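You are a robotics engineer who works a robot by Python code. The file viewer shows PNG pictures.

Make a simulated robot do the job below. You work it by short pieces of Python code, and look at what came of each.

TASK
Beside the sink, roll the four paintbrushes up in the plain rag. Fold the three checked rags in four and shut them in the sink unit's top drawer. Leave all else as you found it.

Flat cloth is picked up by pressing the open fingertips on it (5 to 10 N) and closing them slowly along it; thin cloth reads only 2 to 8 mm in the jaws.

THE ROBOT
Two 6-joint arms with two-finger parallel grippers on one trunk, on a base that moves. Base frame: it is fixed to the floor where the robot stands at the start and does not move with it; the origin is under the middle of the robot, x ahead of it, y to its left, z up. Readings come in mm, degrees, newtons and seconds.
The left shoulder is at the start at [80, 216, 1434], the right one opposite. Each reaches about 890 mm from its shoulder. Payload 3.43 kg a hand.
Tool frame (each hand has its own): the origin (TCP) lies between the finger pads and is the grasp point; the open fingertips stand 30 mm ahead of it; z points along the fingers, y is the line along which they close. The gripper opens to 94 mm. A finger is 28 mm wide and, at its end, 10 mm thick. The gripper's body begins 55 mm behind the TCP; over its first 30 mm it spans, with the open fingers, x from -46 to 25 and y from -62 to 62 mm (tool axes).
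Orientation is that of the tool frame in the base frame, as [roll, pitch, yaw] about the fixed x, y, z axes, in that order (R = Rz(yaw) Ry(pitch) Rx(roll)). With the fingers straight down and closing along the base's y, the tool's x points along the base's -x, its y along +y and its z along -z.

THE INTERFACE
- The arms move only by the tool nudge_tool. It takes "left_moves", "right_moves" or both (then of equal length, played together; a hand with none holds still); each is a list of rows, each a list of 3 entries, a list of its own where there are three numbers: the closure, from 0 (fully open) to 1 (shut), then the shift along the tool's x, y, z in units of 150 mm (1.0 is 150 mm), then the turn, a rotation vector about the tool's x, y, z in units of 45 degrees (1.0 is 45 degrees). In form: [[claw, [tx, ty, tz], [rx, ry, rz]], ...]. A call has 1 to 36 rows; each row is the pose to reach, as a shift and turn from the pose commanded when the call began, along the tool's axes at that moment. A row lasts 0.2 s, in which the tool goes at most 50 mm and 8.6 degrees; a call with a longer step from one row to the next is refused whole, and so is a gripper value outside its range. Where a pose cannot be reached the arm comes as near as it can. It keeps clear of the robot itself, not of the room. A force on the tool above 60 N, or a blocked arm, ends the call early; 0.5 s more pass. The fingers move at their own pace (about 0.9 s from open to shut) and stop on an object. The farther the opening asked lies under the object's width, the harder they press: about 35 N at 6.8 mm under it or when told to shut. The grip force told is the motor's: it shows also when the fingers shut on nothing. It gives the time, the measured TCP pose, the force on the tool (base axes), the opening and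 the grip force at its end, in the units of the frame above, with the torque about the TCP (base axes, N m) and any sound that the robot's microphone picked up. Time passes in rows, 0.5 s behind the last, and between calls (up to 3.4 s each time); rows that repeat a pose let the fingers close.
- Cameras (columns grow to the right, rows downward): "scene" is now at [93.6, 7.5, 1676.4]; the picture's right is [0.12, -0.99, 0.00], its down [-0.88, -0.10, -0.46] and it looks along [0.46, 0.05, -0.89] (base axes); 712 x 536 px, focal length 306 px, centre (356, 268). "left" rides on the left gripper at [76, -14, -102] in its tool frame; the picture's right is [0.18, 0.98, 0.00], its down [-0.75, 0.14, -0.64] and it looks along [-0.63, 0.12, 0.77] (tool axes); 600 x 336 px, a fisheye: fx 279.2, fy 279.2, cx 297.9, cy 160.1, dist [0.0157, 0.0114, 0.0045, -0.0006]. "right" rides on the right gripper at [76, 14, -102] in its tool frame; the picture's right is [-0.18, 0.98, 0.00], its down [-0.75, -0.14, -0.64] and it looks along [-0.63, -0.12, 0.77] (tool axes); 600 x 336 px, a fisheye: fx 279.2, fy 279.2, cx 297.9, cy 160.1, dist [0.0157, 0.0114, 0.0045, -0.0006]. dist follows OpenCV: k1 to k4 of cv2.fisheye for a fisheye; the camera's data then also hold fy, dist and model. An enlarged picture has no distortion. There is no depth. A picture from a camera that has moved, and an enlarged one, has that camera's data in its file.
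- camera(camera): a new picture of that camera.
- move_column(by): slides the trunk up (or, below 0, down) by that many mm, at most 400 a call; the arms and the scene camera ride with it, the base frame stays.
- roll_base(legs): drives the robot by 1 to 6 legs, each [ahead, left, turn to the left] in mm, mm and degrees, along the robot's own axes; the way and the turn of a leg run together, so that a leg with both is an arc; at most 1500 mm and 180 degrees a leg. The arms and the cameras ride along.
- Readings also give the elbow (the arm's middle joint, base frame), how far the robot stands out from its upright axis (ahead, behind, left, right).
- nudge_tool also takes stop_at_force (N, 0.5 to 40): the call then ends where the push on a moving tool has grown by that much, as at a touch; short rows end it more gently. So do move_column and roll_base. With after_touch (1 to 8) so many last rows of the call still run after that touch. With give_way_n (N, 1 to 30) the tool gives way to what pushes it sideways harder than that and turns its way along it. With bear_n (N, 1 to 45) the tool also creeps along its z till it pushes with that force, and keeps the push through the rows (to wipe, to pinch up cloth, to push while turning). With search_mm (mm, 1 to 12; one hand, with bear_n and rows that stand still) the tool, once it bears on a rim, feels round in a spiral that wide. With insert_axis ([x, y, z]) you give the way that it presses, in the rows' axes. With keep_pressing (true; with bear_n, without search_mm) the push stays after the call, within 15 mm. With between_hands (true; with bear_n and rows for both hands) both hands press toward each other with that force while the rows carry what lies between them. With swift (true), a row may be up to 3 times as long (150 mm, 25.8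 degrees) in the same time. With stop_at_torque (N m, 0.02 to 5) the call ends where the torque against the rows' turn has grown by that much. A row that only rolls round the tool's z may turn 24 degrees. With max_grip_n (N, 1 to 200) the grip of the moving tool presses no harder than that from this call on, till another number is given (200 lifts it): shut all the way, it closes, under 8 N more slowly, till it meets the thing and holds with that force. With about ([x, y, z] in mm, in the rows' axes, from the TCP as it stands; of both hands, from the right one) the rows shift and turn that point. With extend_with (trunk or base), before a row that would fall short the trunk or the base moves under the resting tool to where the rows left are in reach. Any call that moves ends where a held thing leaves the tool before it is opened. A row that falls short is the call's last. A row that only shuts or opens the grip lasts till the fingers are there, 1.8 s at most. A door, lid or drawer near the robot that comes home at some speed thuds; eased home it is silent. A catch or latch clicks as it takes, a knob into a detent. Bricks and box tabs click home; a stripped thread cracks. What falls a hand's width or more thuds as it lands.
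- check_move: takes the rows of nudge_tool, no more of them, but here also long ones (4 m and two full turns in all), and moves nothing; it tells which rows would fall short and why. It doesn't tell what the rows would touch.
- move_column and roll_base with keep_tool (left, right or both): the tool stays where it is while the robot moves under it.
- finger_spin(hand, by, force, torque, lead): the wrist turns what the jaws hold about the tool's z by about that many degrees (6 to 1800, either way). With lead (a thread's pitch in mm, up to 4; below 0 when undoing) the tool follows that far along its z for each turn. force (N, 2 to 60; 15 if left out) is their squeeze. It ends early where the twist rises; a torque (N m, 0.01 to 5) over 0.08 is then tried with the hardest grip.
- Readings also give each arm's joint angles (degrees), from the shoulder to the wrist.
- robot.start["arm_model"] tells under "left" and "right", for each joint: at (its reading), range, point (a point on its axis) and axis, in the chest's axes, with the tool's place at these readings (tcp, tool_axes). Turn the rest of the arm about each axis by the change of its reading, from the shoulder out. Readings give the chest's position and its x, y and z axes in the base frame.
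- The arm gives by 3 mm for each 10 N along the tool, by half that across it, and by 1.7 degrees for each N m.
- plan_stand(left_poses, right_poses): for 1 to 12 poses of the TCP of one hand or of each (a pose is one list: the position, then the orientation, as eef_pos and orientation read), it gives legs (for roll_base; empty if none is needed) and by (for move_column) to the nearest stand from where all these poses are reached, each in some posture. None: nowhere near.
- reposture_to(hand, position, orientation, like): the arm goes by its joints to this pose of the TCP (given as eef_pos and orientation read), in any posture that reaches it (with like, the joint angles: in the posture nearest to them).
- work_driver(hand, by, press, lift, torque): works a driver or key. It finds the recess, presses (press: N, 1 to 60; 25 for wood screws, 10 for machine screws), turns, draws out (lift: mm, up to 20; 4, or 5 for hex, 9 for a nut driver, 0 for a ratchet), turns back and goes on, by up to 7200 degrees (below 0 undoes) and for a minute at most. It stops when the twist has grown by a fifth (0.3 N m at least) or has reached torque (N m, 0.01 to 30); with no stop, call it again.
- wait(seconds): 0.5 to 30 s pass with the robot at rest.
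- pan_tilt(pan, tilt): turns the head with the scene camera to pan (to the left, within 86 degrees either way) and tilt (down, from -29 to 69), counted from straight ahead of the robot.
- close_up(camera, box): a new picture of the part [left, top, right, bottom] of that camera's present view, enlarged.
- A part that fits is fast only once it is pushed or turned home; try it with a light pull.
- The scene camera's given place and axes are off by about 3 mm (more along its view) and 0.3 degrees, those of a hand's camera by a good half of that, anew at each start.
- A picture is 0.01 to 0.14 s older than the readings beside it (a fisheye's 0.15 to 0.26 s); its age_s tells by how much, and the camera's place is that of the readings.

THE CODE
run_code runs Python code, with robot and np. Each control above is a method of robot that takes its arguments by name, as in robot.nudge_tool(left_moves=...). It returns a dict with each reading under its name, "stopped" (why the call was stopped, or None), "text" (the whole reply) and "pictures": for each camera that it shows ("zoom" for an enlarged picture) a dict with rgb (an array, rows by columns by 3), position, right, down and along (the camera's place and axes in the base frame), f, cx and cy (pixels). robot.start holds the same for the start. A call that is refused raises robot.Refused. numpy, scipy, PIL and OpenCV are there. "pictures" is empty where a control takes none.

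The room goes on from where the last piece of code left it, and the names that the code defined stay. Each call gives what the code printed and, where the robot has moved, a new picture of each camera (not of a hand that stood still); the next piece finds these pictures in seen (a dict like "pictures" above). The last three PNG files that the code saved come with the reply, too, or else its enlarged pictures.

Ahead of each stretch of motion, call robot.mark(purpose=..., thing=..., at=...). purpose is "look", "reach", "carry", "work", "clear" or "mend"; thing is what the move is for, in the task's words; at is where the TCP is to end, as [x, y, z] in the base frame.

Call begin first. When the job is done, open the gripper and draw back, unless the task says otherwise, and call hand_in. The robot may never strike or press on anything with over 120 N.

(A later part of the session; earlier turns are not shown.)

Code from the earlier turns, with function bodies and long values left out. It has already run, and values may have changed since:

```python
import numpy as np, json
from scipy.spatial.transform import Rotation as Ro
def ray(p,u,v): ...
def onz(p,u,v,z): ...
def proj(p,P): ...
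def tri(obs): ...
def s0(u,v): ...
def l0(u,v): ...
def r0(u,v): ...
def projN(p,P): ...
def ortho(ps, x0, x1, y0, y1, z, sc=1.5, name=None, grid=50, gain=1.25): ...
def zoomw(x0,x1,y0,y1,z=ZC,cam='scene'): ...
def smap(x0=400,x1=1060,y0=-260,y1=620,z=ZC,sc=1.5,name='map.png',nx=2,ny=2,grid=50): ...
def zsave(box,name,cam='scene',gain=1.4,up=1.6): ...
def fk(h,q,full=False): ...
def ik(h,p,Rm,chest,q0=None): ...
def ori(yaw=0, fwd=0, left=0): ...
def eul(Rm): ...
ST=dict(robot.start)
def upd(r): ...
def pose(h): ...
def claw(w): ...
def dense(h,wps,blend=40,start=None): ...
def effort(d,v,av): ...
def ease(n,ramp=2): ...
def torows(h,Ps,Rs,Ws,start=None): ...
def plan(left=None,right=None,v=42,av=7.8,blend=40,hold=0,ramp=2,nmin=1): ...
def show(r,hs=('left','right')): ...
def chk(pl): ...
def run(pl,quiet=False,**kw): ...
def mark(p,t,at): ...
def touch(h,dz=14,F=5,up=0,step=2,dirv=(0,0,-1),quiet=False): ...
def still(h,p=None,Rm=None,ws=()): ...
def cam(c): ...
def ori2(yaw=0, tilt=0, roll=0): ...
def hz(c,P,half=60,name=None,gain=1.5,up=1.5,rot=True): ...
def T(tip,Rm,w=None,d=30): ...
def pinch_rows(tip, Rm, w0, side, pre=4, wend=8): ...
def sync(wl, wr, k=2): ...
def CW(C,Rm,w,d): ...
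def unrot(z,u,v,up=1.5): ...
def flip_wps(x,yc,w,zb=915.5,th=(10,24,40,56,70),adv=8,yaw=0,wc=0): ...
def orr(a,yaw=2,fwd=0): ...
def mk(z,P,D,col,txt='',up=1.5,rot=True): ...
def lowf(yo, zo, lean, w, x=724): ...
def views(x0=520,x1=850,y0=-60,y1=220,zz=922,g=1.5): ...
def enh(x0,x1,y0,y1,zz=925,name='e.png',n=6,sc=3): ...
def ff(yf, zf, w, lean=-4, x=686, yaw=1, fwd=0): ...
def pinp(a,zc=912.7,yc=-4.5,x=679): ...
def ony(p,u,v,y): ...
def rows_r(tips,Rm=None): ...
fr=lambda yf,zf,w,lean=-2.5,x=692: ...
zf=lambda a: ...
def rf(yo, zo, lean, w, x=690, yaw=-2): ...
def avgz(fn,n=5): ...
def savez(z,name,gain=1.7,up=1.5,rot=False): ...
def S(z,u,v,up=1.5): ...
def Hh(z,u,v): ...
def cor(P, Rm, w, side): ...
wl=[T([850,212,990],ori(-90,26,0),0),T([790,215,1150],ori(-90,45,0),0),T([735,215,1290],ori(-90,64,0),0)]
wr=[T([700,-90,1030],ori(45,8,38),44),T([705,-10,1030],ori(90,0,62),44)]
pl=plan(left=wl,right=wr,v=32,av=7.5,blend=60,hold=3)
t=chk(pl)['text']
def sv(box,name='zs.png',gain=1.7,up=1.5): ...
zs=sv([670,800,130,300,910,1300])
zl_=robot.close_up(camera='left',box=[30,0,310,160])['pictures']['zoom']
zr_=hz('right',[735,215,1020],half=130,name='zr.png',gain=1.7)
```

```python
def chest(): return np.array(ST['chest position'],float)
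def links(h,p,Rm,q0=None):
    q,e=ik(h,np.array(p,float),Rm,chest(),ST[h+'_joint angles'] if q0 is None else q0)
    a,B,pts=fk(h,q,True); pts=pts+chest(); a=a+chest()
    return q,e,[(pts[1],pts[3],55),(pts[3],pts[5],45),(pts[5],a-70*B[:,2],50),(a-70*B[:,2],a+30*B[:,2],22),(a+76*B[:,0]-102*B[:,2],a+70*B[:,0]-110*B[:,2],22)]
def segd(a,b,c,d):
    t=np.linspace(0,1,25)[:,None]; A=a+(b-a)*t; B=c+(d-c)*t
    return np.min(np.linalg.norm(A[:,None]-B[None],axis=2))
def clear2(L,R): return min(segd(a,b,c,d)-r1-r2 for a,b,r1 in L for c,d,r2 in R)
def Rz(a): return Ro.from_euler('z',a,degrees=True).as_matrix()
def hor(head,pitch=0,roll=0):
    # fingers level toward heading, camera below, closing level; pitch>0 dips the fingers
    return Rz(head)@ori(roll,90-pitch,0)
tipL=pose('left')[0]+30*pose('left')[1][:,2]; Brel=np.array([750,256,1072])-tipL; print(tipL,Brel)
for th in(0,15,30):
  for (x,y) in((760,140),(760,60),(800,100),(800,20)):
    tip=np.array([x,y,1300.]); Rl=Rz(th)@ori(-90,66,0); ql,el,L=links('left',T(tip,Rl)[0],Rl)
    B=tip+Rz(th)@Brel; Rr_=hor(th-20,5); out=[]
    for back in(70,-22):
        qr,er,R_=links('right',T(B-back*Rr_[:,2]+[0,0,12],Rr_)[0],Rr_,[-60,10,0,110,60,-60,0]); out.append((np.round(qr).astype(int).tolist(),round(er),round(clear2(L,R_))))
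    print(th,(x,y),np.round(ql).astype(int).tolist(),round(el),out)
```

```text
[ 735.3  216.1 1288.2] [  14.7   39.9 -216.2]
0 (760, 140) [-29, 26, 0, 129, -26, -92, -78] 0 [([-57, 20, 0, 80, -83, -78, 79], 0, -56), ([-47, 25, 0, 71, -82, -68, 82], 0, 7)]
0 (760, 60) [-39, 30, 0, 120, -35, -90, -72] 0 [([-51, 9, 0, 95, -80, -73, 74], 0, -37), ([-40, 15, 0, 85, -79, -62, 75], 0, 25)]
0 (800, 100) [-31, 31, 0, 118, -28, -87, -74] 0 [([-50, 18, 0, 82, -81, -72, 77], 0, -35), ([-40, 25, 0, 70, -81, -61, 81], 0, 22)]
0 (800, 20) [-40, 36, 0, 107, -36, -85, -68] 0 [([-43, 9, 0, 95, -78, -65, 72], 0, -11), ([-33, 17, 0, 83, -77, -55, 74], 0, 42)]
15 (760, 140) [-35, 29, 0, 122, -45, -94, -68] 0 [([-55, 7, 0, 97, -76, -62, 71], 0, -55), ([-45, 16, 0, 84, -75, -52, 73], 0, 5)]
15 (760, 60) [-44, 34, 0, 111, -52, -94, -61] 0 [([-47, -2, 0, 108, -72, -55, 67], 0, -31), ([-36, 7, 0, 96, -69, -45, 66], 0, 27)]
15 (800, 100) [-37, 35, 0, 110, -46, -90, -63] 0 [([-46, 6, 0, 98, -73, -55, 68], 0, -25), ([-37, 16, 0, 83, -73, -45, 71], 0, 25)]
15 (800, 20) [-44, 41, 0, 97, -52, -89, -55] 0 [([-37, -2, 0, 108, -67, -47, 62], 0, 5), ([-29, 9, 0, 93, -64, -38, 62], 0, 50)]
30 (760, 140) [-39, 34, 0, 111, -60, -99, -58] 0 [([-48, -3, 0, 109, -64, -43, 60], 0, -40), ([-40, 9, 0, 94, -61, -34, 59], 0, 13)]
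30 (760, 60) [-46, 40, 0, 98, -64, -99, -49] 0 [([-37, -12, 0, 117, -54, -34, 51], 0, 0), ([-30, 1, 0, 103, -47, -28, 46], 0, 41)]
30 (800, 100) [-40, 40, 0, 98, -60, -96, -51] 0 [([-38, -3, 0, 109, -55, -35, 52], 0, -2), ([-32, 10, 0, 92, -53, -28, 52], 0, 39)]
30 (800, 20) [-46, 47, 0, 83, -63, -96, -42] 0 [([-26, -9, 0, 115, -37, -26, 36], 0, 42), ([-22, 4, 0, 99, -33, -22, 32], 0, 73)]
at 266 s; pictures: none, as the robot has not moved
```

```python
th=38; tip=np.array([790,50,1290.]); Rl=Rz(th)@ori(-90,65,0)
B=tip+Rz(th)@Brel; Rr_=hor(th-20,6); pre=B-85*Rr_[:,2]+[0,0,16]
wl=[T([785,140,1292],Rz(17)@ori(-90,65,0),0),T(tip,Rl,0)]
wr=[T([668,-5,1065],hor(55,15),40),T(pre,Rr_,34)]
pl=plan(left=wl,right=wr,v=20,av=6,blend=50,hold=3)
t=chk(pl)['text']; print(len(pl['left'][0]),t,B,pre)
def mincl(pl,step=2):
    ql=ST['left_joint angles'];qr=ST['right_joint angles'];out=[]
    n=len(next(iter(pl.values()))[0])
    for i in list(range(0,n,step))+[n-1]:
        a=(pl['left'][0][i],pl['left'][1][i]) if 'left' in pl else pose('left'); b=(pl['right'][0][i],pl['right'][1][i]) if 'right' in pl else pose('right')
        ql,el,L=links('left',*a,ql); qr,er,R_=links('right',*b,qr); out.append(round(clear2(L,R_)))
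    return out,np.round(ql),np.round(qr)
print(mincl(pl))
if 'every row' in t:
    mark('reach','orange checked rag',list(B))
    r=run(pl)
    robot.wait(seconds=0.5) if False else None
    zr_=hz('right',B,half=90,name='zr.png',gain=1.7)
    zl_=hz('left',B,half=70,name='zl.png',gain=1.7)
```

```text
18 every row is in reach [ 777.    90.5 1073.8] [ 696.6   64.4 1098.6]
([294, 276, 249, 218, 169, 121, 75, 48, 48, 48], array([ -45.,   47.,    0.,   83.,  -66., -101.,  -39.]), array([-24., -13.,   0., 119., -16., -23.,  15.]))
 left: p=[ 768.5   33.2 1303.2] z_axis=[ 71.  56. -42.] y_axis=[34. 26. 91.] F=[-0.5, -3.2, 2.0] w=2.2 g=20.4 q=[ -45.   47.    0.   83.  -66. -101.  -40.]
 right: p=[ 667.6   55.6 1101.5] z_axis=[ 95.  31. -10.] y_axis=[-31.  95.   0.] F=[1.0, -2.9, -1.4] w=35.3 g=0.1 q=[-24. -14.   0. 119. -17. -22.  16.]
  > left joints allow a turn about the tool's z of: [130.0, -210.0]
  > right joints allow a turn about the tool's z of: [160.0, -190.0]
at 270 s; pictures: scene, right, left, zr.png, zl.png
```

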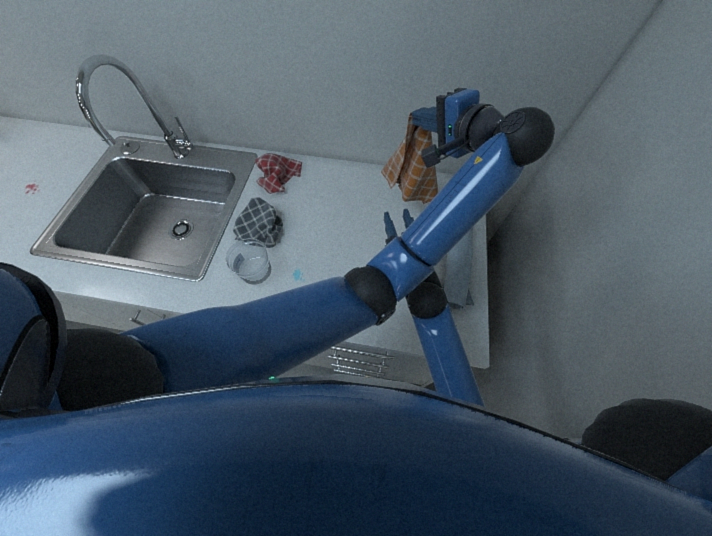

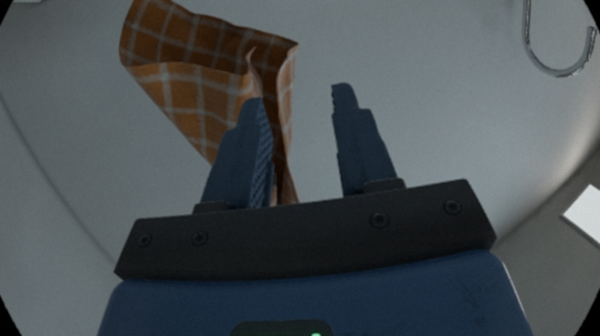

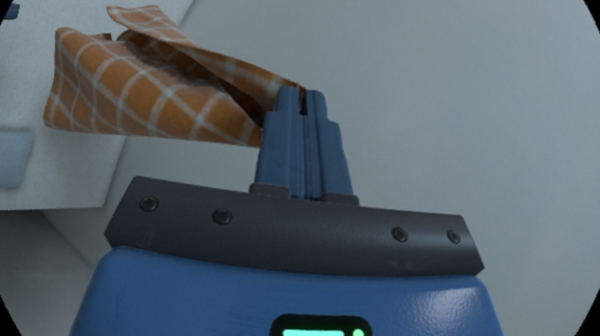

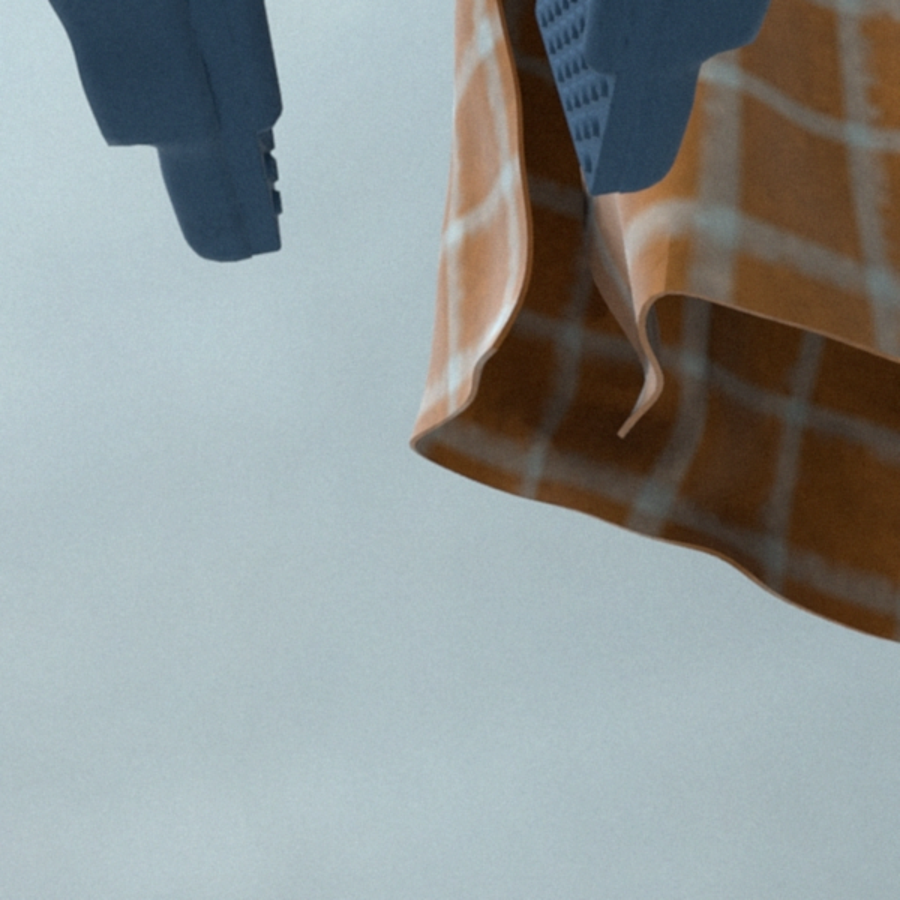

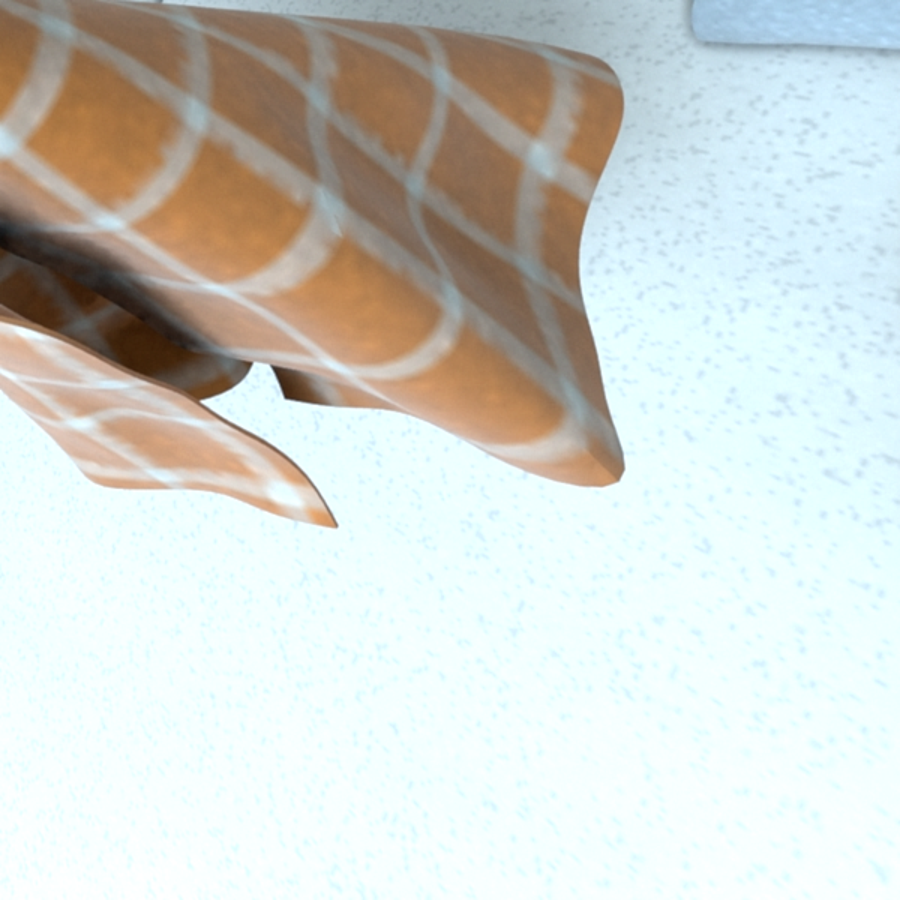

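```python
zr_=hz('right',B,half=90,name='zr.png',gain=1.7)
zl_=hz('left',B,half=70,name='zl.png',gain=1.7)
zs=sv([740,840,30,130,1040,1140],'zs.png')
```

```text
at 271 s; pictures: zr.png, zl.png, zs.png
```

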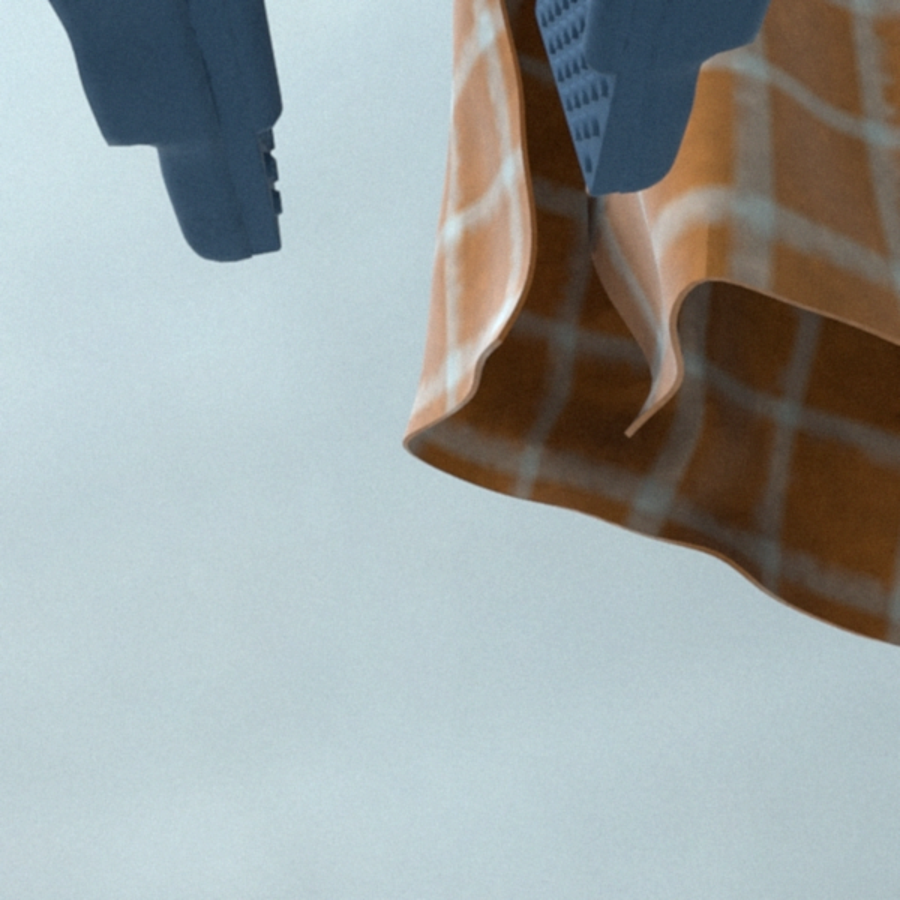

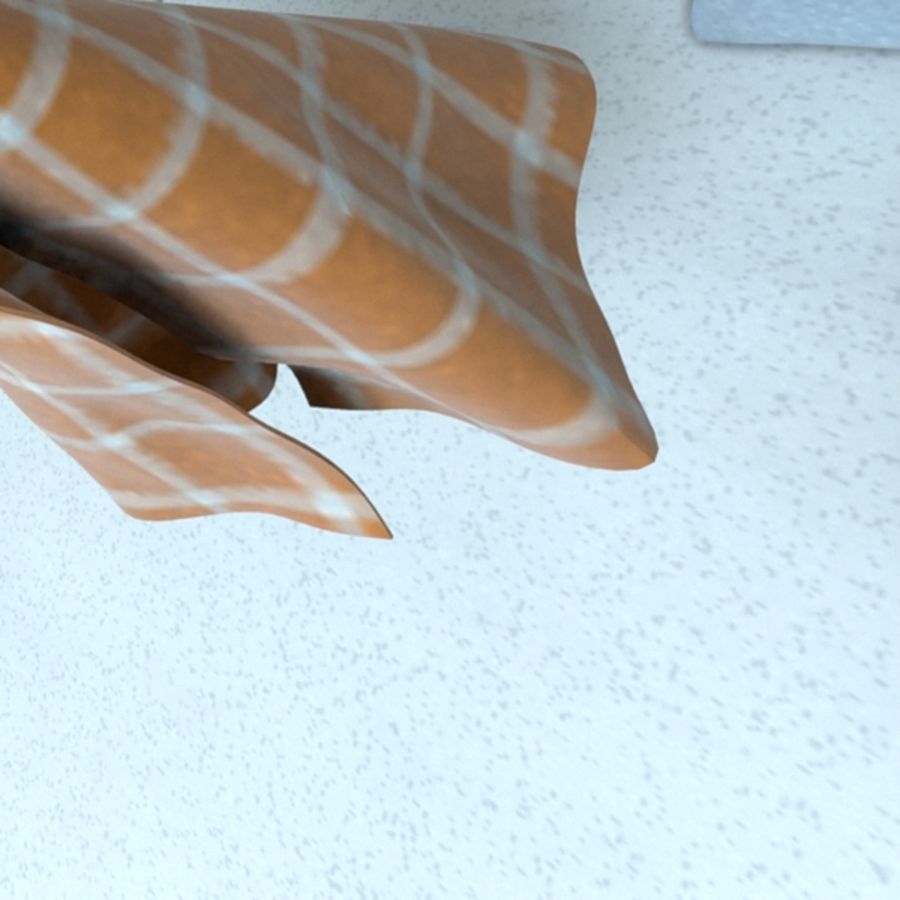

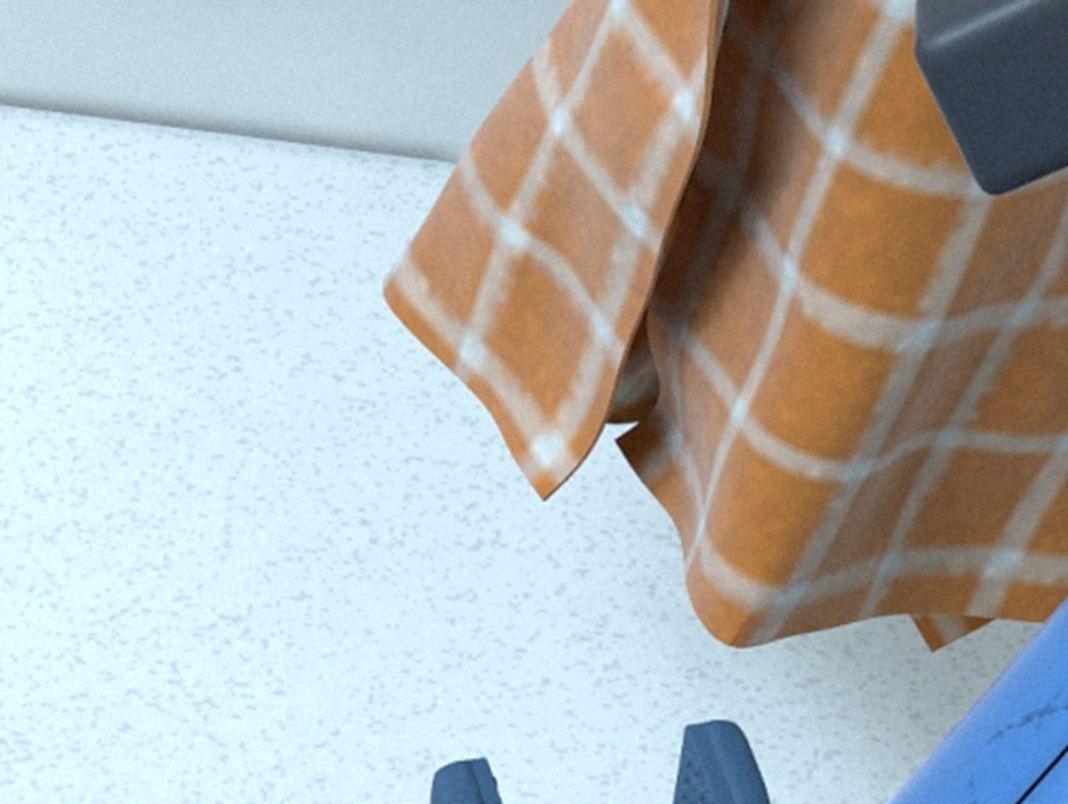

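```python
for n,obs in(('B',[Hh(zr_,499,343),Hh(zl_,392,538)]),('B3',[Hh(zr_,499,343),Hh(zl_,392,538),S(zs,545,499)]),('Bx',[Hh(zl_,332,503),S(zs,549,451)]),('x2',[Hh(zr_,455,362),Hh(zl_,207,497),S(zs,470,354)]),('up2',[Hh(zr_,510,168),S(zs,603,331)]),('far',[Hh(zr_,405,442),Hh(zl_,135,517),S(zs,386,292)]),('D',[Hh(zr_,628,435),Hh(zl_,309,406),S(zs,617,440)]),('fold1',[Hh(zr_,705,281),Hh(zl_,655,458),S(zs,735,645)])):
    X,e=tri(obs); print(n,np.round(X,1),e)
zr_=hz('right',B,half=90,name='zr.png',gain=1.7)
zl_=hz('left',B,half=70,name='zl.png',gain=1.7)
```

```text
B [ 771.8   76.2 1088.4] [0.6, 0.6]
B3 [ 771.6   76.1 1088.4] [0.6, 0.6, 0.2]
Bx [ 780.7   76.6 1091.9] [0.5, 0.5]
x2 [ 801.9   92.2 1094.4] [1.3, 0.6, 1.2]
up2 [ 782.5   68.9 1122.6] [0.7, 0.7]
far [ 822.2  110.6 1086.5] [0.9, 0.9, 0.4]
D [ 802.    62.  1073.7] [0.9, 0.9, 0.4]
fold1 [ 745.1   37.9 1082.5] [0.1, 0.2, 0.2]
at 271 s; pictures: zr.png, zl.png
```

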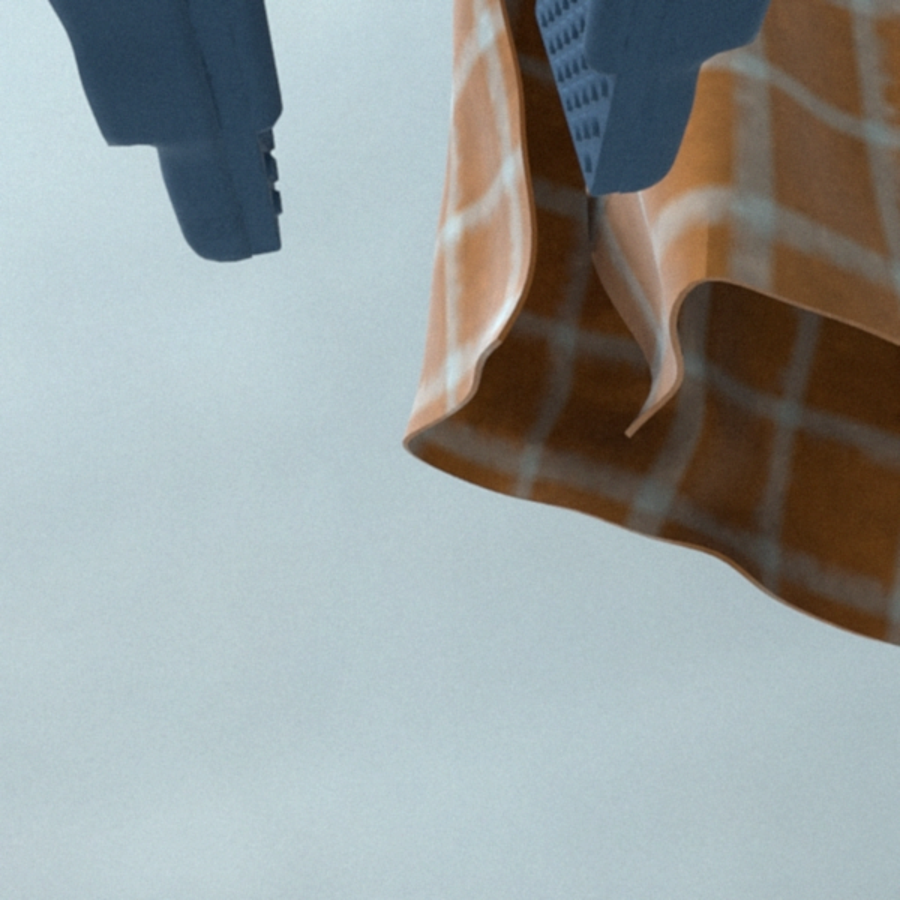

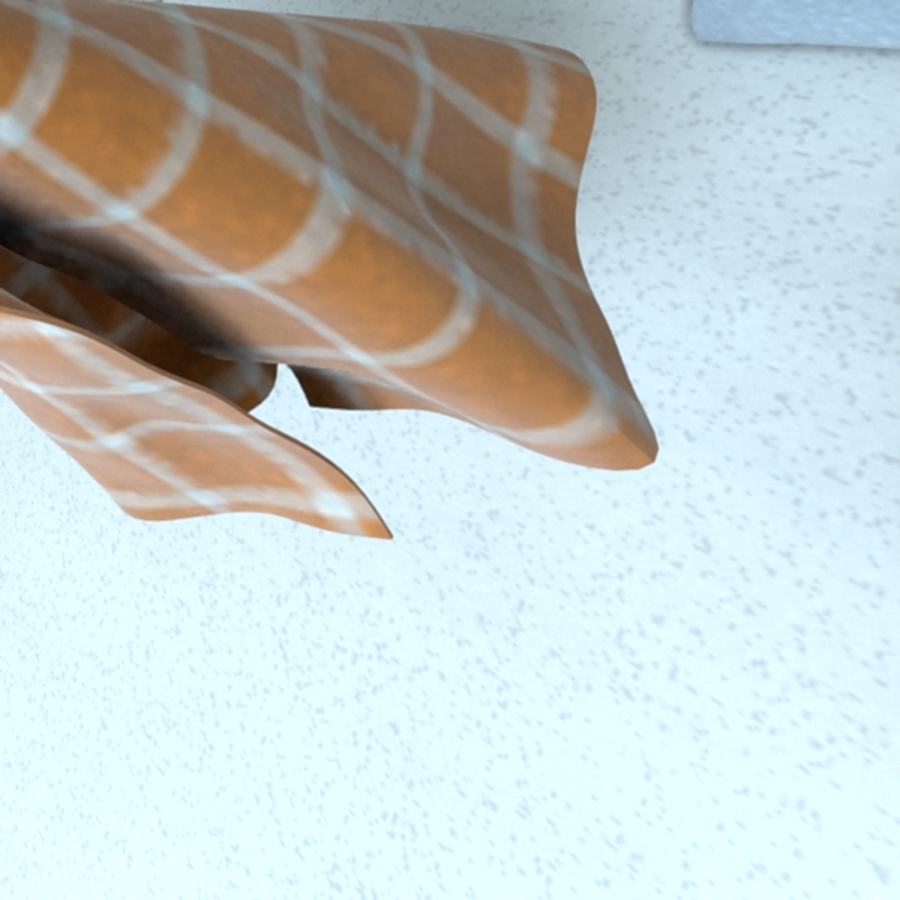

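```python
Rr_=hor(11,6); Pin=np.array([797,68.3,1098.5])
ax=Rr_[:,2]
wr=[cor(Pin-55*ax,Rr_,33,-1),cor(Pin,Rr_,33,-1)]
plA=plan(right=wr,v=16,av=4,blend=20)['right']
pe=wr[-1][0]-3*Rr_[:,1]
pl={'right':(plA[0]+[wr[-1][0]]+[pe]*4,plA[1]+[Rr_]*5,plA[2]+[20.,0.,0.,0.,0.])}
t=chk(pl)['text']; print(len(pl['right'][0]),t,mincl(pl,4)[0])
if 'every row' in t:
    mark('reach','orange checked rag',list(pe))
    r=run(pl,max_grip_n=25)
    zr_=hz('right',pe+25*ax,half=90,name='zr.png',gain=1.7)
    zs=sv([740,840,30,130,1040,1140],'zs.png')
```

```text
13 every row is in reach [46, 45, 57, 58, 58]
 right: p=[ 765.5   75.5 1101.3] z_axis=[ 98.  19. -11.] y_axis=[-19.  98.   0.] F=[-1.3, -3.2, -0.7] w=2.0 g=20.6 q=[-24.   2.   0. 103. -32. -25.  31.]
  > right joints allow a turn about the tool's z of: [140.0, -200.0]
at 275 s; pictures: scene, right, zr.png, zs.png
```

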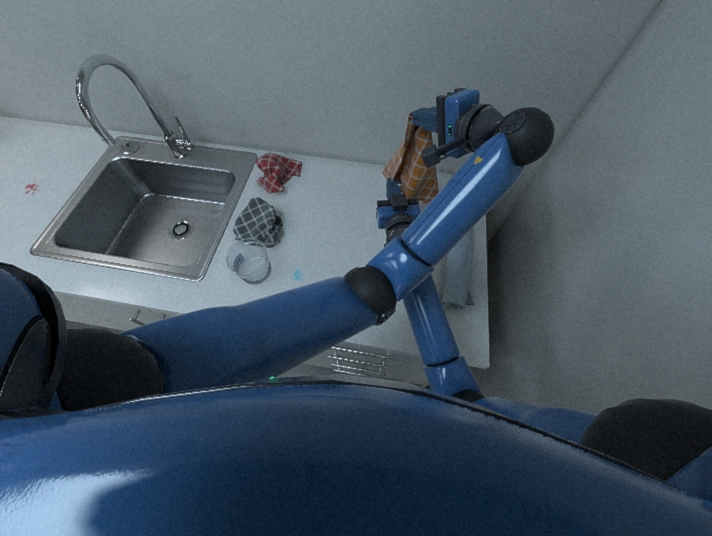

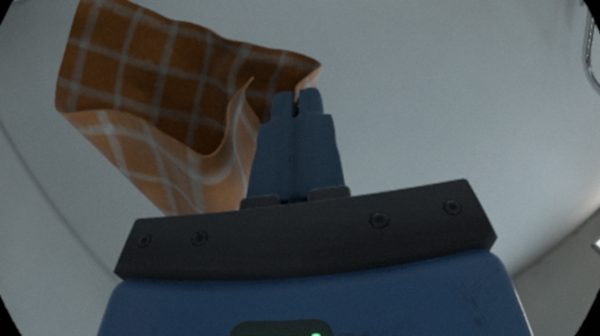

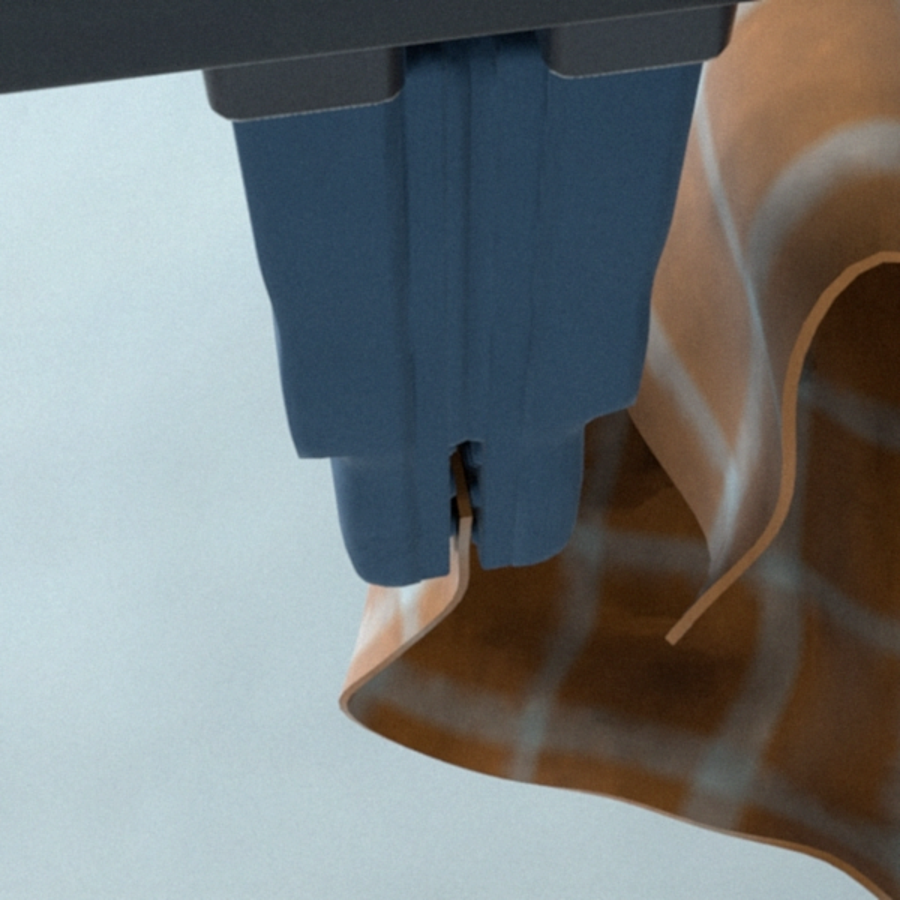

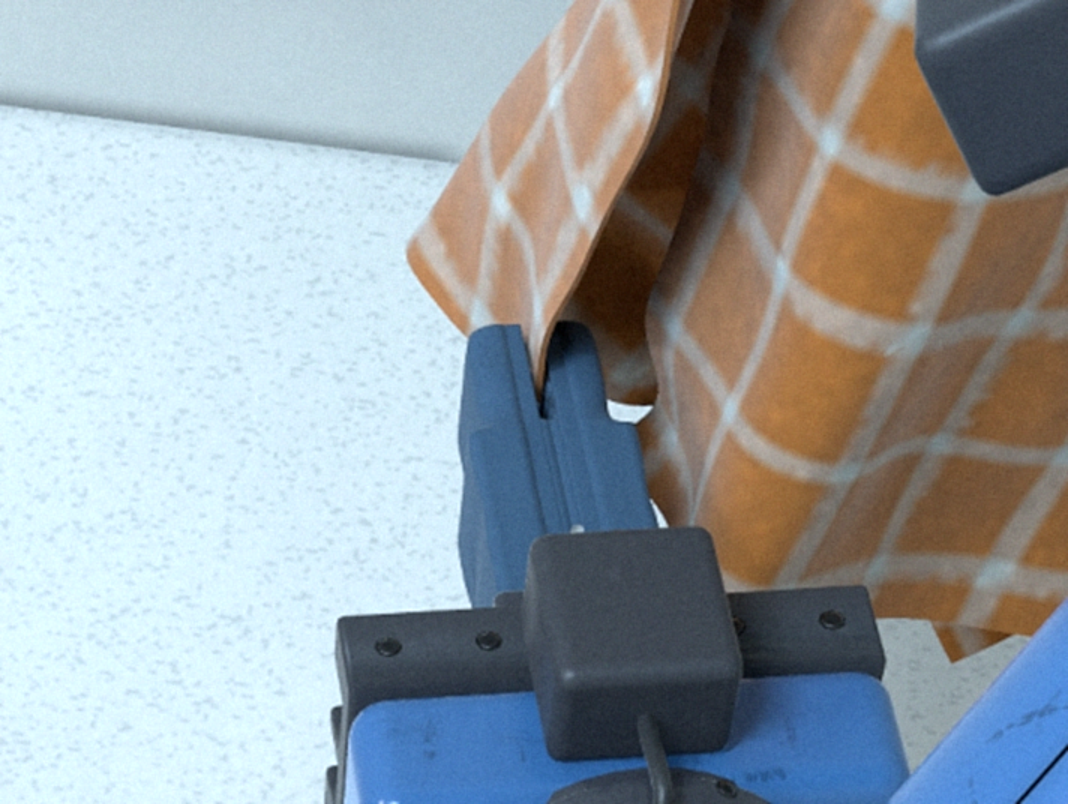

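```python
def tips(): return [pose(h)[0]+30*pose(h)[1][:,2] for h in('left','right')]
def jl(pl,step=2):
    for h in pl:
        q=ST[h+'_joint angles']; out=[]
        n=len(pl[h][0])
        for i in list(range(0,n,step))+[n-1]:
            q,e=ik(h,pl[h][0][i],pl[h][1][i],chest(),q); out.append((int(q[3]),int(q[4]),int(q[5]),int(q[6]),round(e)))
        print(h,out)
def tipd(pl): return np.round([np.linalg.norm((a+30*A[:,2])-(b+30*B_[:,2])) for a,A,b,B_ in zip(pl['left'][0],pl['left'][1],pl['right'][0],pl['right'][1])])
def steps(pl):
    for h in pl:
        p,Rm=pose(h); P=[p]+list(pl[h][0]); RR=[Rm]+list(pl[h][1])
        print(h,'max step',round(max(np.linalg.norm(b-a) for a,b in zip(P,P[1:])),1),'deg',round(max(np.degrees(Ro.from_matrix(a.T@b).magnitude()) for a,b in zip(RR,RR[1:])),1))
print(np.round(tips()))
wl=[T([775,95,1290],ori(-45,58,8),0),T([730,135,1265],ori(-15,48,-22),0),T([650,165,1215],ori(5,32,-42),0),T([570,170,1175],ori(15,22,-52),0)]
wr=[T([765,50,1112],hor(28,14),0),T([710,5,1135],hor(45,24,6),0),T([640,-25,1165],hor(58,32,14),0),T([570,-30,1172],ori(90,24,42),0)]
pl=sync(wl,wr,6); steps(pl); print(tipd(pl)); jl(pl,3); print(mincl(pl,3)[0]); print(chk(pl)['text'])
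```

```text
[[ 790.   50. 1290.]
 [ 795.   81. 1098.]]
left max step 17.0 deg 10.1
right max step 13.9 deg 3.9
[190. 186. 184. 183. 183. 182. 180. 177. 177. 178. 180. 183. 183. 182.
 183. 186. 191. 195. 196. 196. 197. 197. 199. 200.]
left [(89, -61, -100, -39, 0), (107, -45, -99, -38, 0), (119, -28, -100, -28, 0), (126, -13, -106, -3, 0), (133, 4, -109, 19, 0), (138, 22, -110, 36, 0), (141, 37, -109, 48, 0), (143, 47, -108, 52, 0), (144, 53, -107, 54, 0)]
right [(105, -19, -25, 18, 0), (111, 12, -33, -12, 0), (116, 31, -47, -29, 0), (121, 41, -64, -40, 0), (125, 47, -80, -47, 0), (129, 52, -94, -52, 0), (134, 55, -105, -54, 0), (141, 52, -112, -55, 0), (146, 50, -114, -57, 6)]
[63, 91, 125, 134, 139, 142, 152, 153, 155]
right hand would fall short: row 24 (row 24: joint 3, 5 at its end (1 is at the shoulder); short by 9.0 mm and 2.0 degrees; the last pose is in reach with the trunk moved by 50.0 mm; with extend_with the robot looks for a place from which the rows are in reach)
at 275 s; pictures: scene
```

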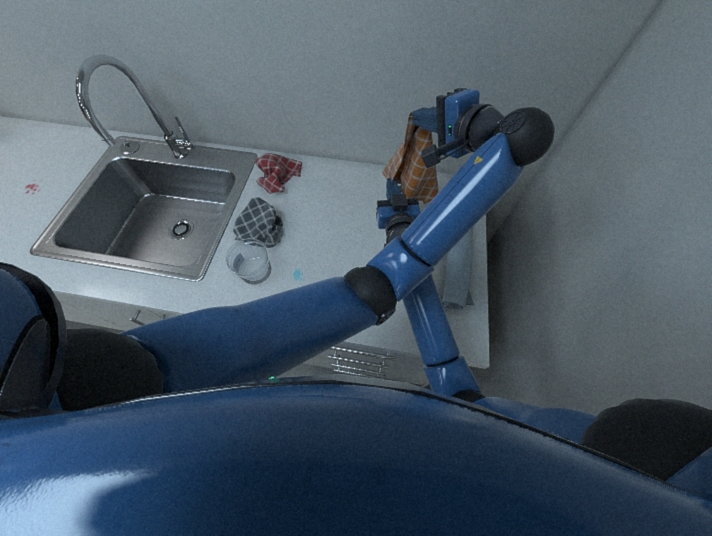

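```python
wl=[T([780,95,1290],ori(-52,59,12),0),T([745,135,1265],ori(-22,50,-16),0),T([685,165,1215],ori(2,34,-38),0),T([620,166,1168],ori(15,20,-52),0)]
wr=[T([770,50,1112],hor(28,14),0),T([728,5,1135],hor(45,24,6),0),T([675,-25,1160],hor(58,32,14),0),T([620,-34,1164],ori(90,22,42),0)]
pl=sync(wl,wr,7)
for h in pl: pl[h]=tuple(list(a)+[a[-1]]*2 for a in pl[h])
steps(pl); print(tipd(pl)); t=chk(pl)['text']; print(t)
if 'every row' in t:
    mark('carry','orange checked rag',list(wr[-1][0]))
    r=run(pl)
    zs=sv([560,700,-90,220,910,1180],'zs.png')
```

```text
left max step 12.4 deg 8.4
right max step 10.2 deg 3.3
[191. 188. 185. 184. 183. 183. 182. 180. 178. 177. 177. 178. 181. 182.
 183. 183. 184. 186. 189. 193. 196. 197. 197. 197. 197. 198. 199. 200.
 200. 200.]
every row is in reach
 left: p=[ 609.   186.8 1185.1] z_axis=[ 35. -74. -57.] y_axis=[-24.  52. -82.] F=[-0.8, -2.8, -0.1] w=2.4 g=20.9 q=[   4.    7.    0.  134.   53. -106.   52.]
 right: p=[ 608.7  -50.1 1183.5] z_axis=[ 38.  62. -69.] y_axis=[-92.  25. -28.] F=[0.0, 2.2, 0.7] w=2.0 g=20.6 q=[  11.   10.    0.  136.   49. -115.  -59.]
  > left joints allow a turn about the tool's z of: [220.0, -120.0]
  > right joints allow a turn about the tool's z of: [0.0, 0.0]
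at 281 s; pictures: scene, right, left, zs.png
```

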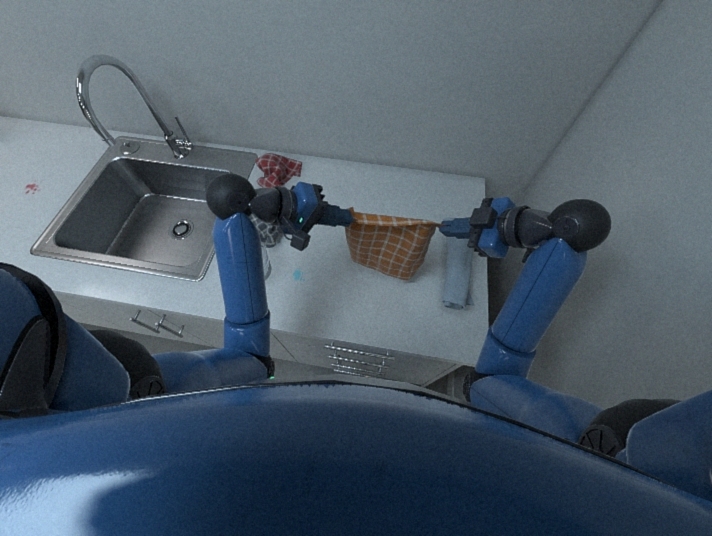

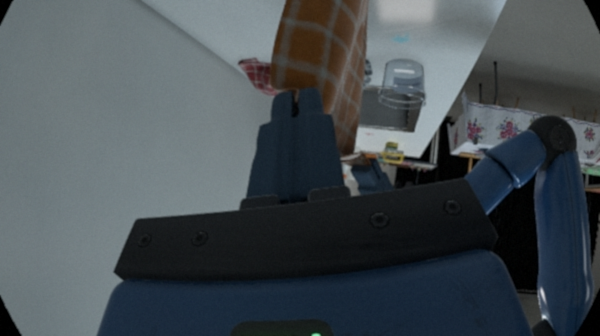

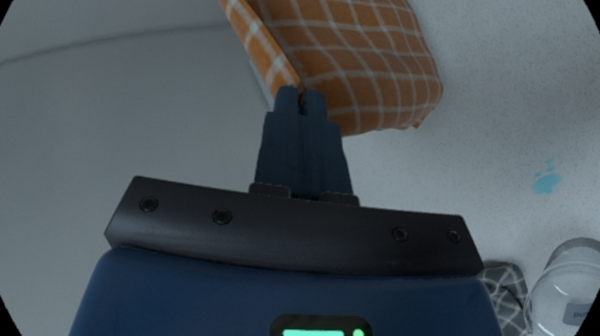

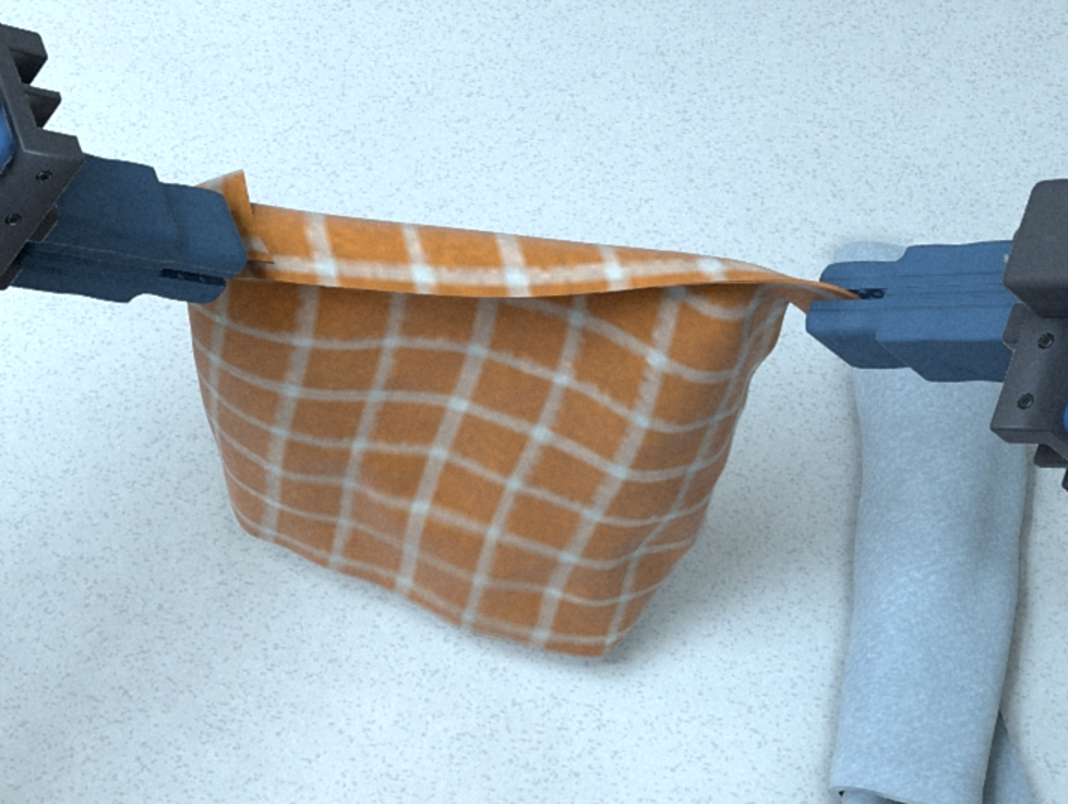

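```python
zl_=hz('left',[630,120,960],half=110,name='zl.png',gain=1.7)
zr_=hz('right',[630,10,1000],half=130,name='zr.png',gain=1.7)
zs=sv([560,700,-90,220,910,1180],'zs.png')
```

```text
at 285 s; pictures: zl.png, zr.png, zs.png
```

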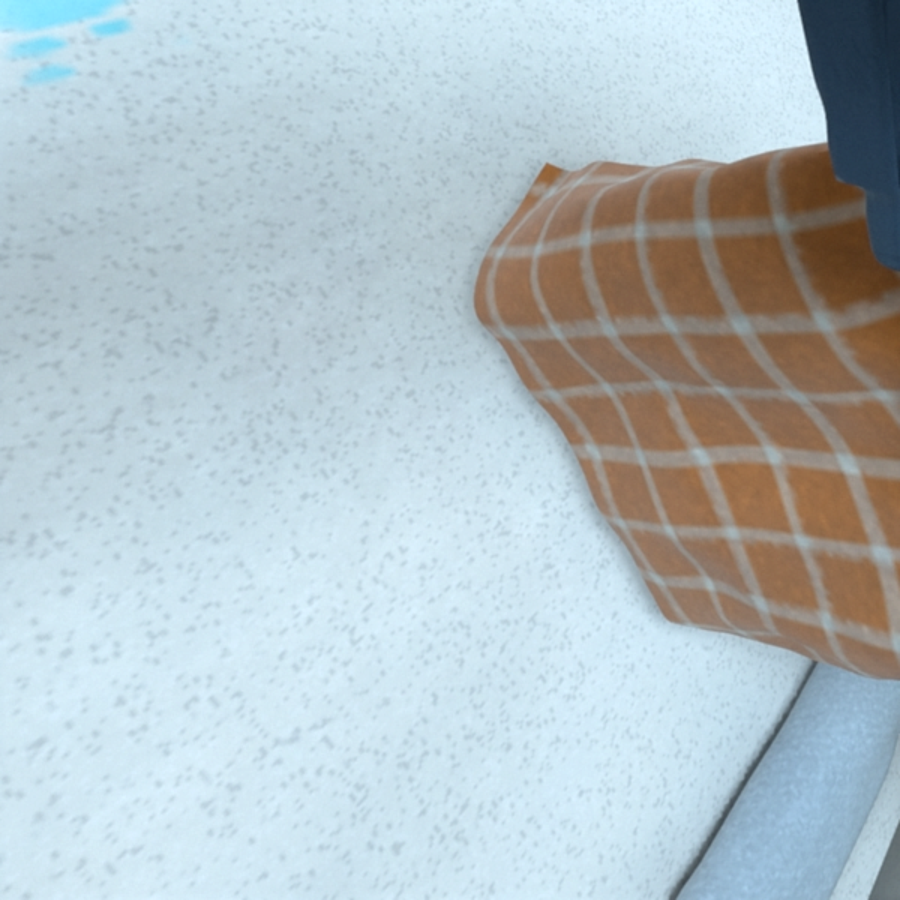

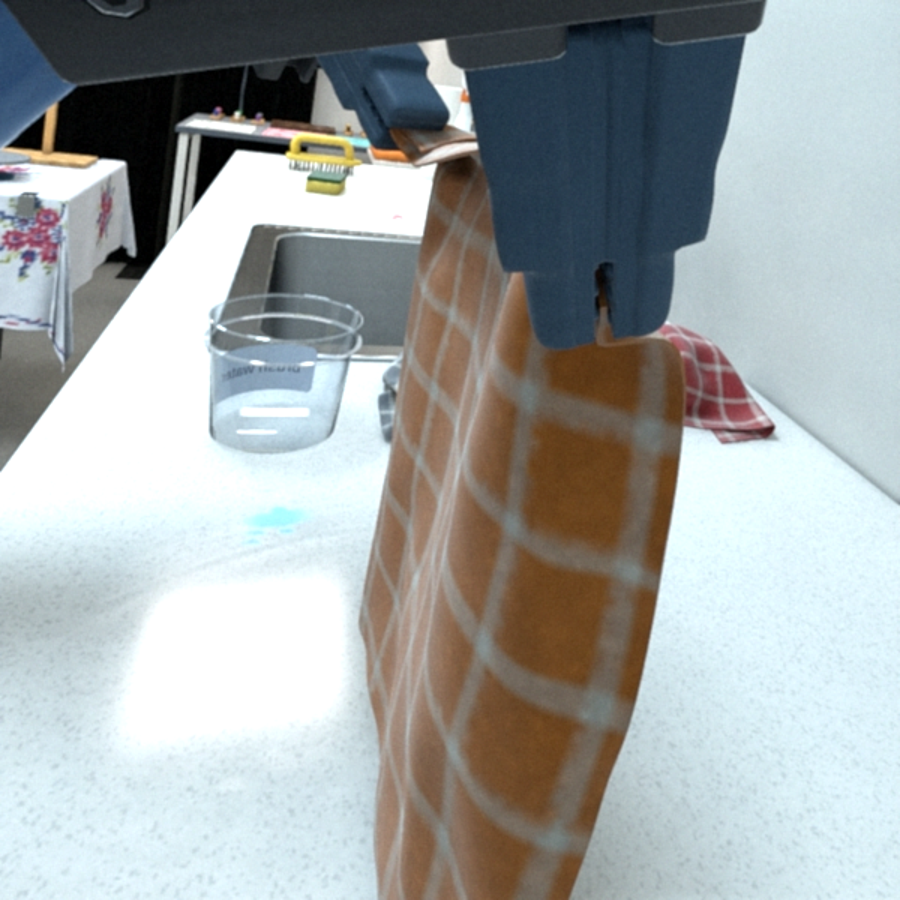

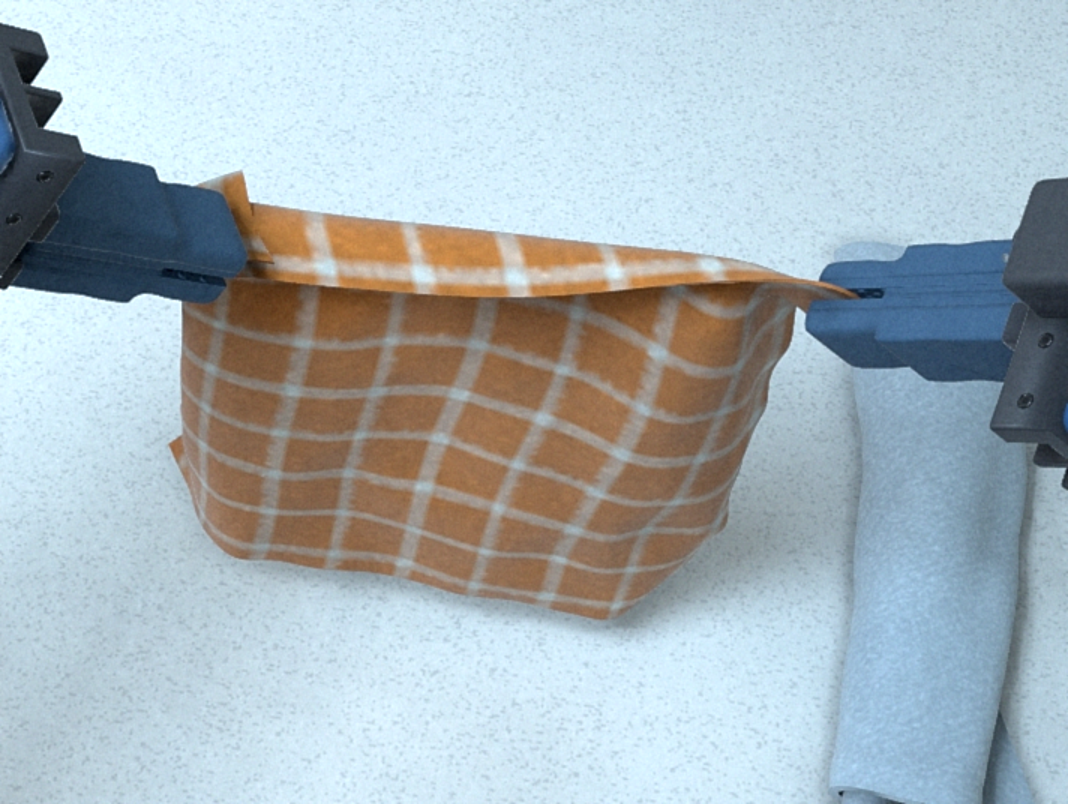

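```python
path=[(648,1143),(700,1102),(755,1058),(800,1022)]
wl=[T([x,168,z+3],ori(15+4*i,20-3*i,-52),0) for i,(x,z) in enumerate(path)]
wr=[T([x,-35,z],ori(90,20-4*i,38-6*i),0) for i,(x,z) in enumerate(path)]
pl=sync(wl,wr,3); steps(pl); print(tipd(pl)); t=chk(pl)['text']; print(t)
if 'every row' in t:
    mark('work','orange checked rag',list(wr[-1][0]))
    r=run(pl)
    z=zoomw(560,860,-100,240,912); ortho([z],560,860,-100,240,912,3,'m.png',grid=20,gain=1.5)
    zl_=hz('left',[700,100,930],half=130,name='zl.png',gain=1.7)
```

```text
left max step 24.1 deg 1.7
right max step 23.9 deg 2.4
[198. 201. 202. 203. 203. 203. 203. 203. 203. 203. 203. 203.]
right hand would fall short: row 2, 3 (row 2: joint 5 at its end (1 is at the shoulder); short by 10.0 mm and 2.0 degrees; another posture of the arm reaches the last pose; with extend_with the robot looks for a place from which the rows are in reach)
at 285 s; pictures: scene
```

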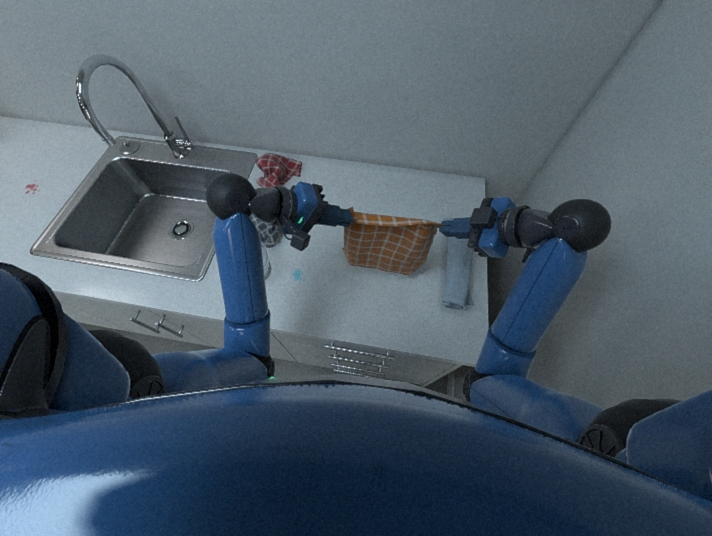

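```python
wr=[T([x,-34,z],ori(90,f,l),0) for (x,z),(f,l) in zip(path,((24,38),(24,32),(23,26),(22,20)))]
pl=sync(wl,wr,3); t=chk(pl)['text']; print(t)
if 'every row' in t:
    mark('work','orange checked rag',list(wr[-1][0]))
    r=run(pl)
    z=zoomw(560,860,-100,240,912); ortho([z],560,860,-100,240,912,3,'m.png',grid=20,gain=1.5)
    zl_=hz('left',[700,100,930],half=130,name='zl.png',gain=1.7)
```

```text
every row is in reach
 left: p=[ 795.9  192.2 1042.3] z_axis=[ 19. -77. -61.] y_axis=[-45.  48. -75.] F=[-0.1, -3.3, -1.2] w=2.2 g=20.5 q=[  4.  29.   0.  73.  51. -90.  34.]
 right: p=[ 789.2  -44.7 1048.7] z_axis=[ 37.  32. -88.] y_axis=[-93.  12. -34.] F=[-1.3, 1.3, -0.3] w=2.0 g=21.5 q=[ -1.  24.   0.  92.  18. -94. -81.]
  > left joints allow a turn about the tool's z of: [200.0, -130.0]
  > right joints allow a turn about the tool's z of: [250.0, -90.0]
at 289 s; pictures: scene, right, left, m.png, zl.png
```

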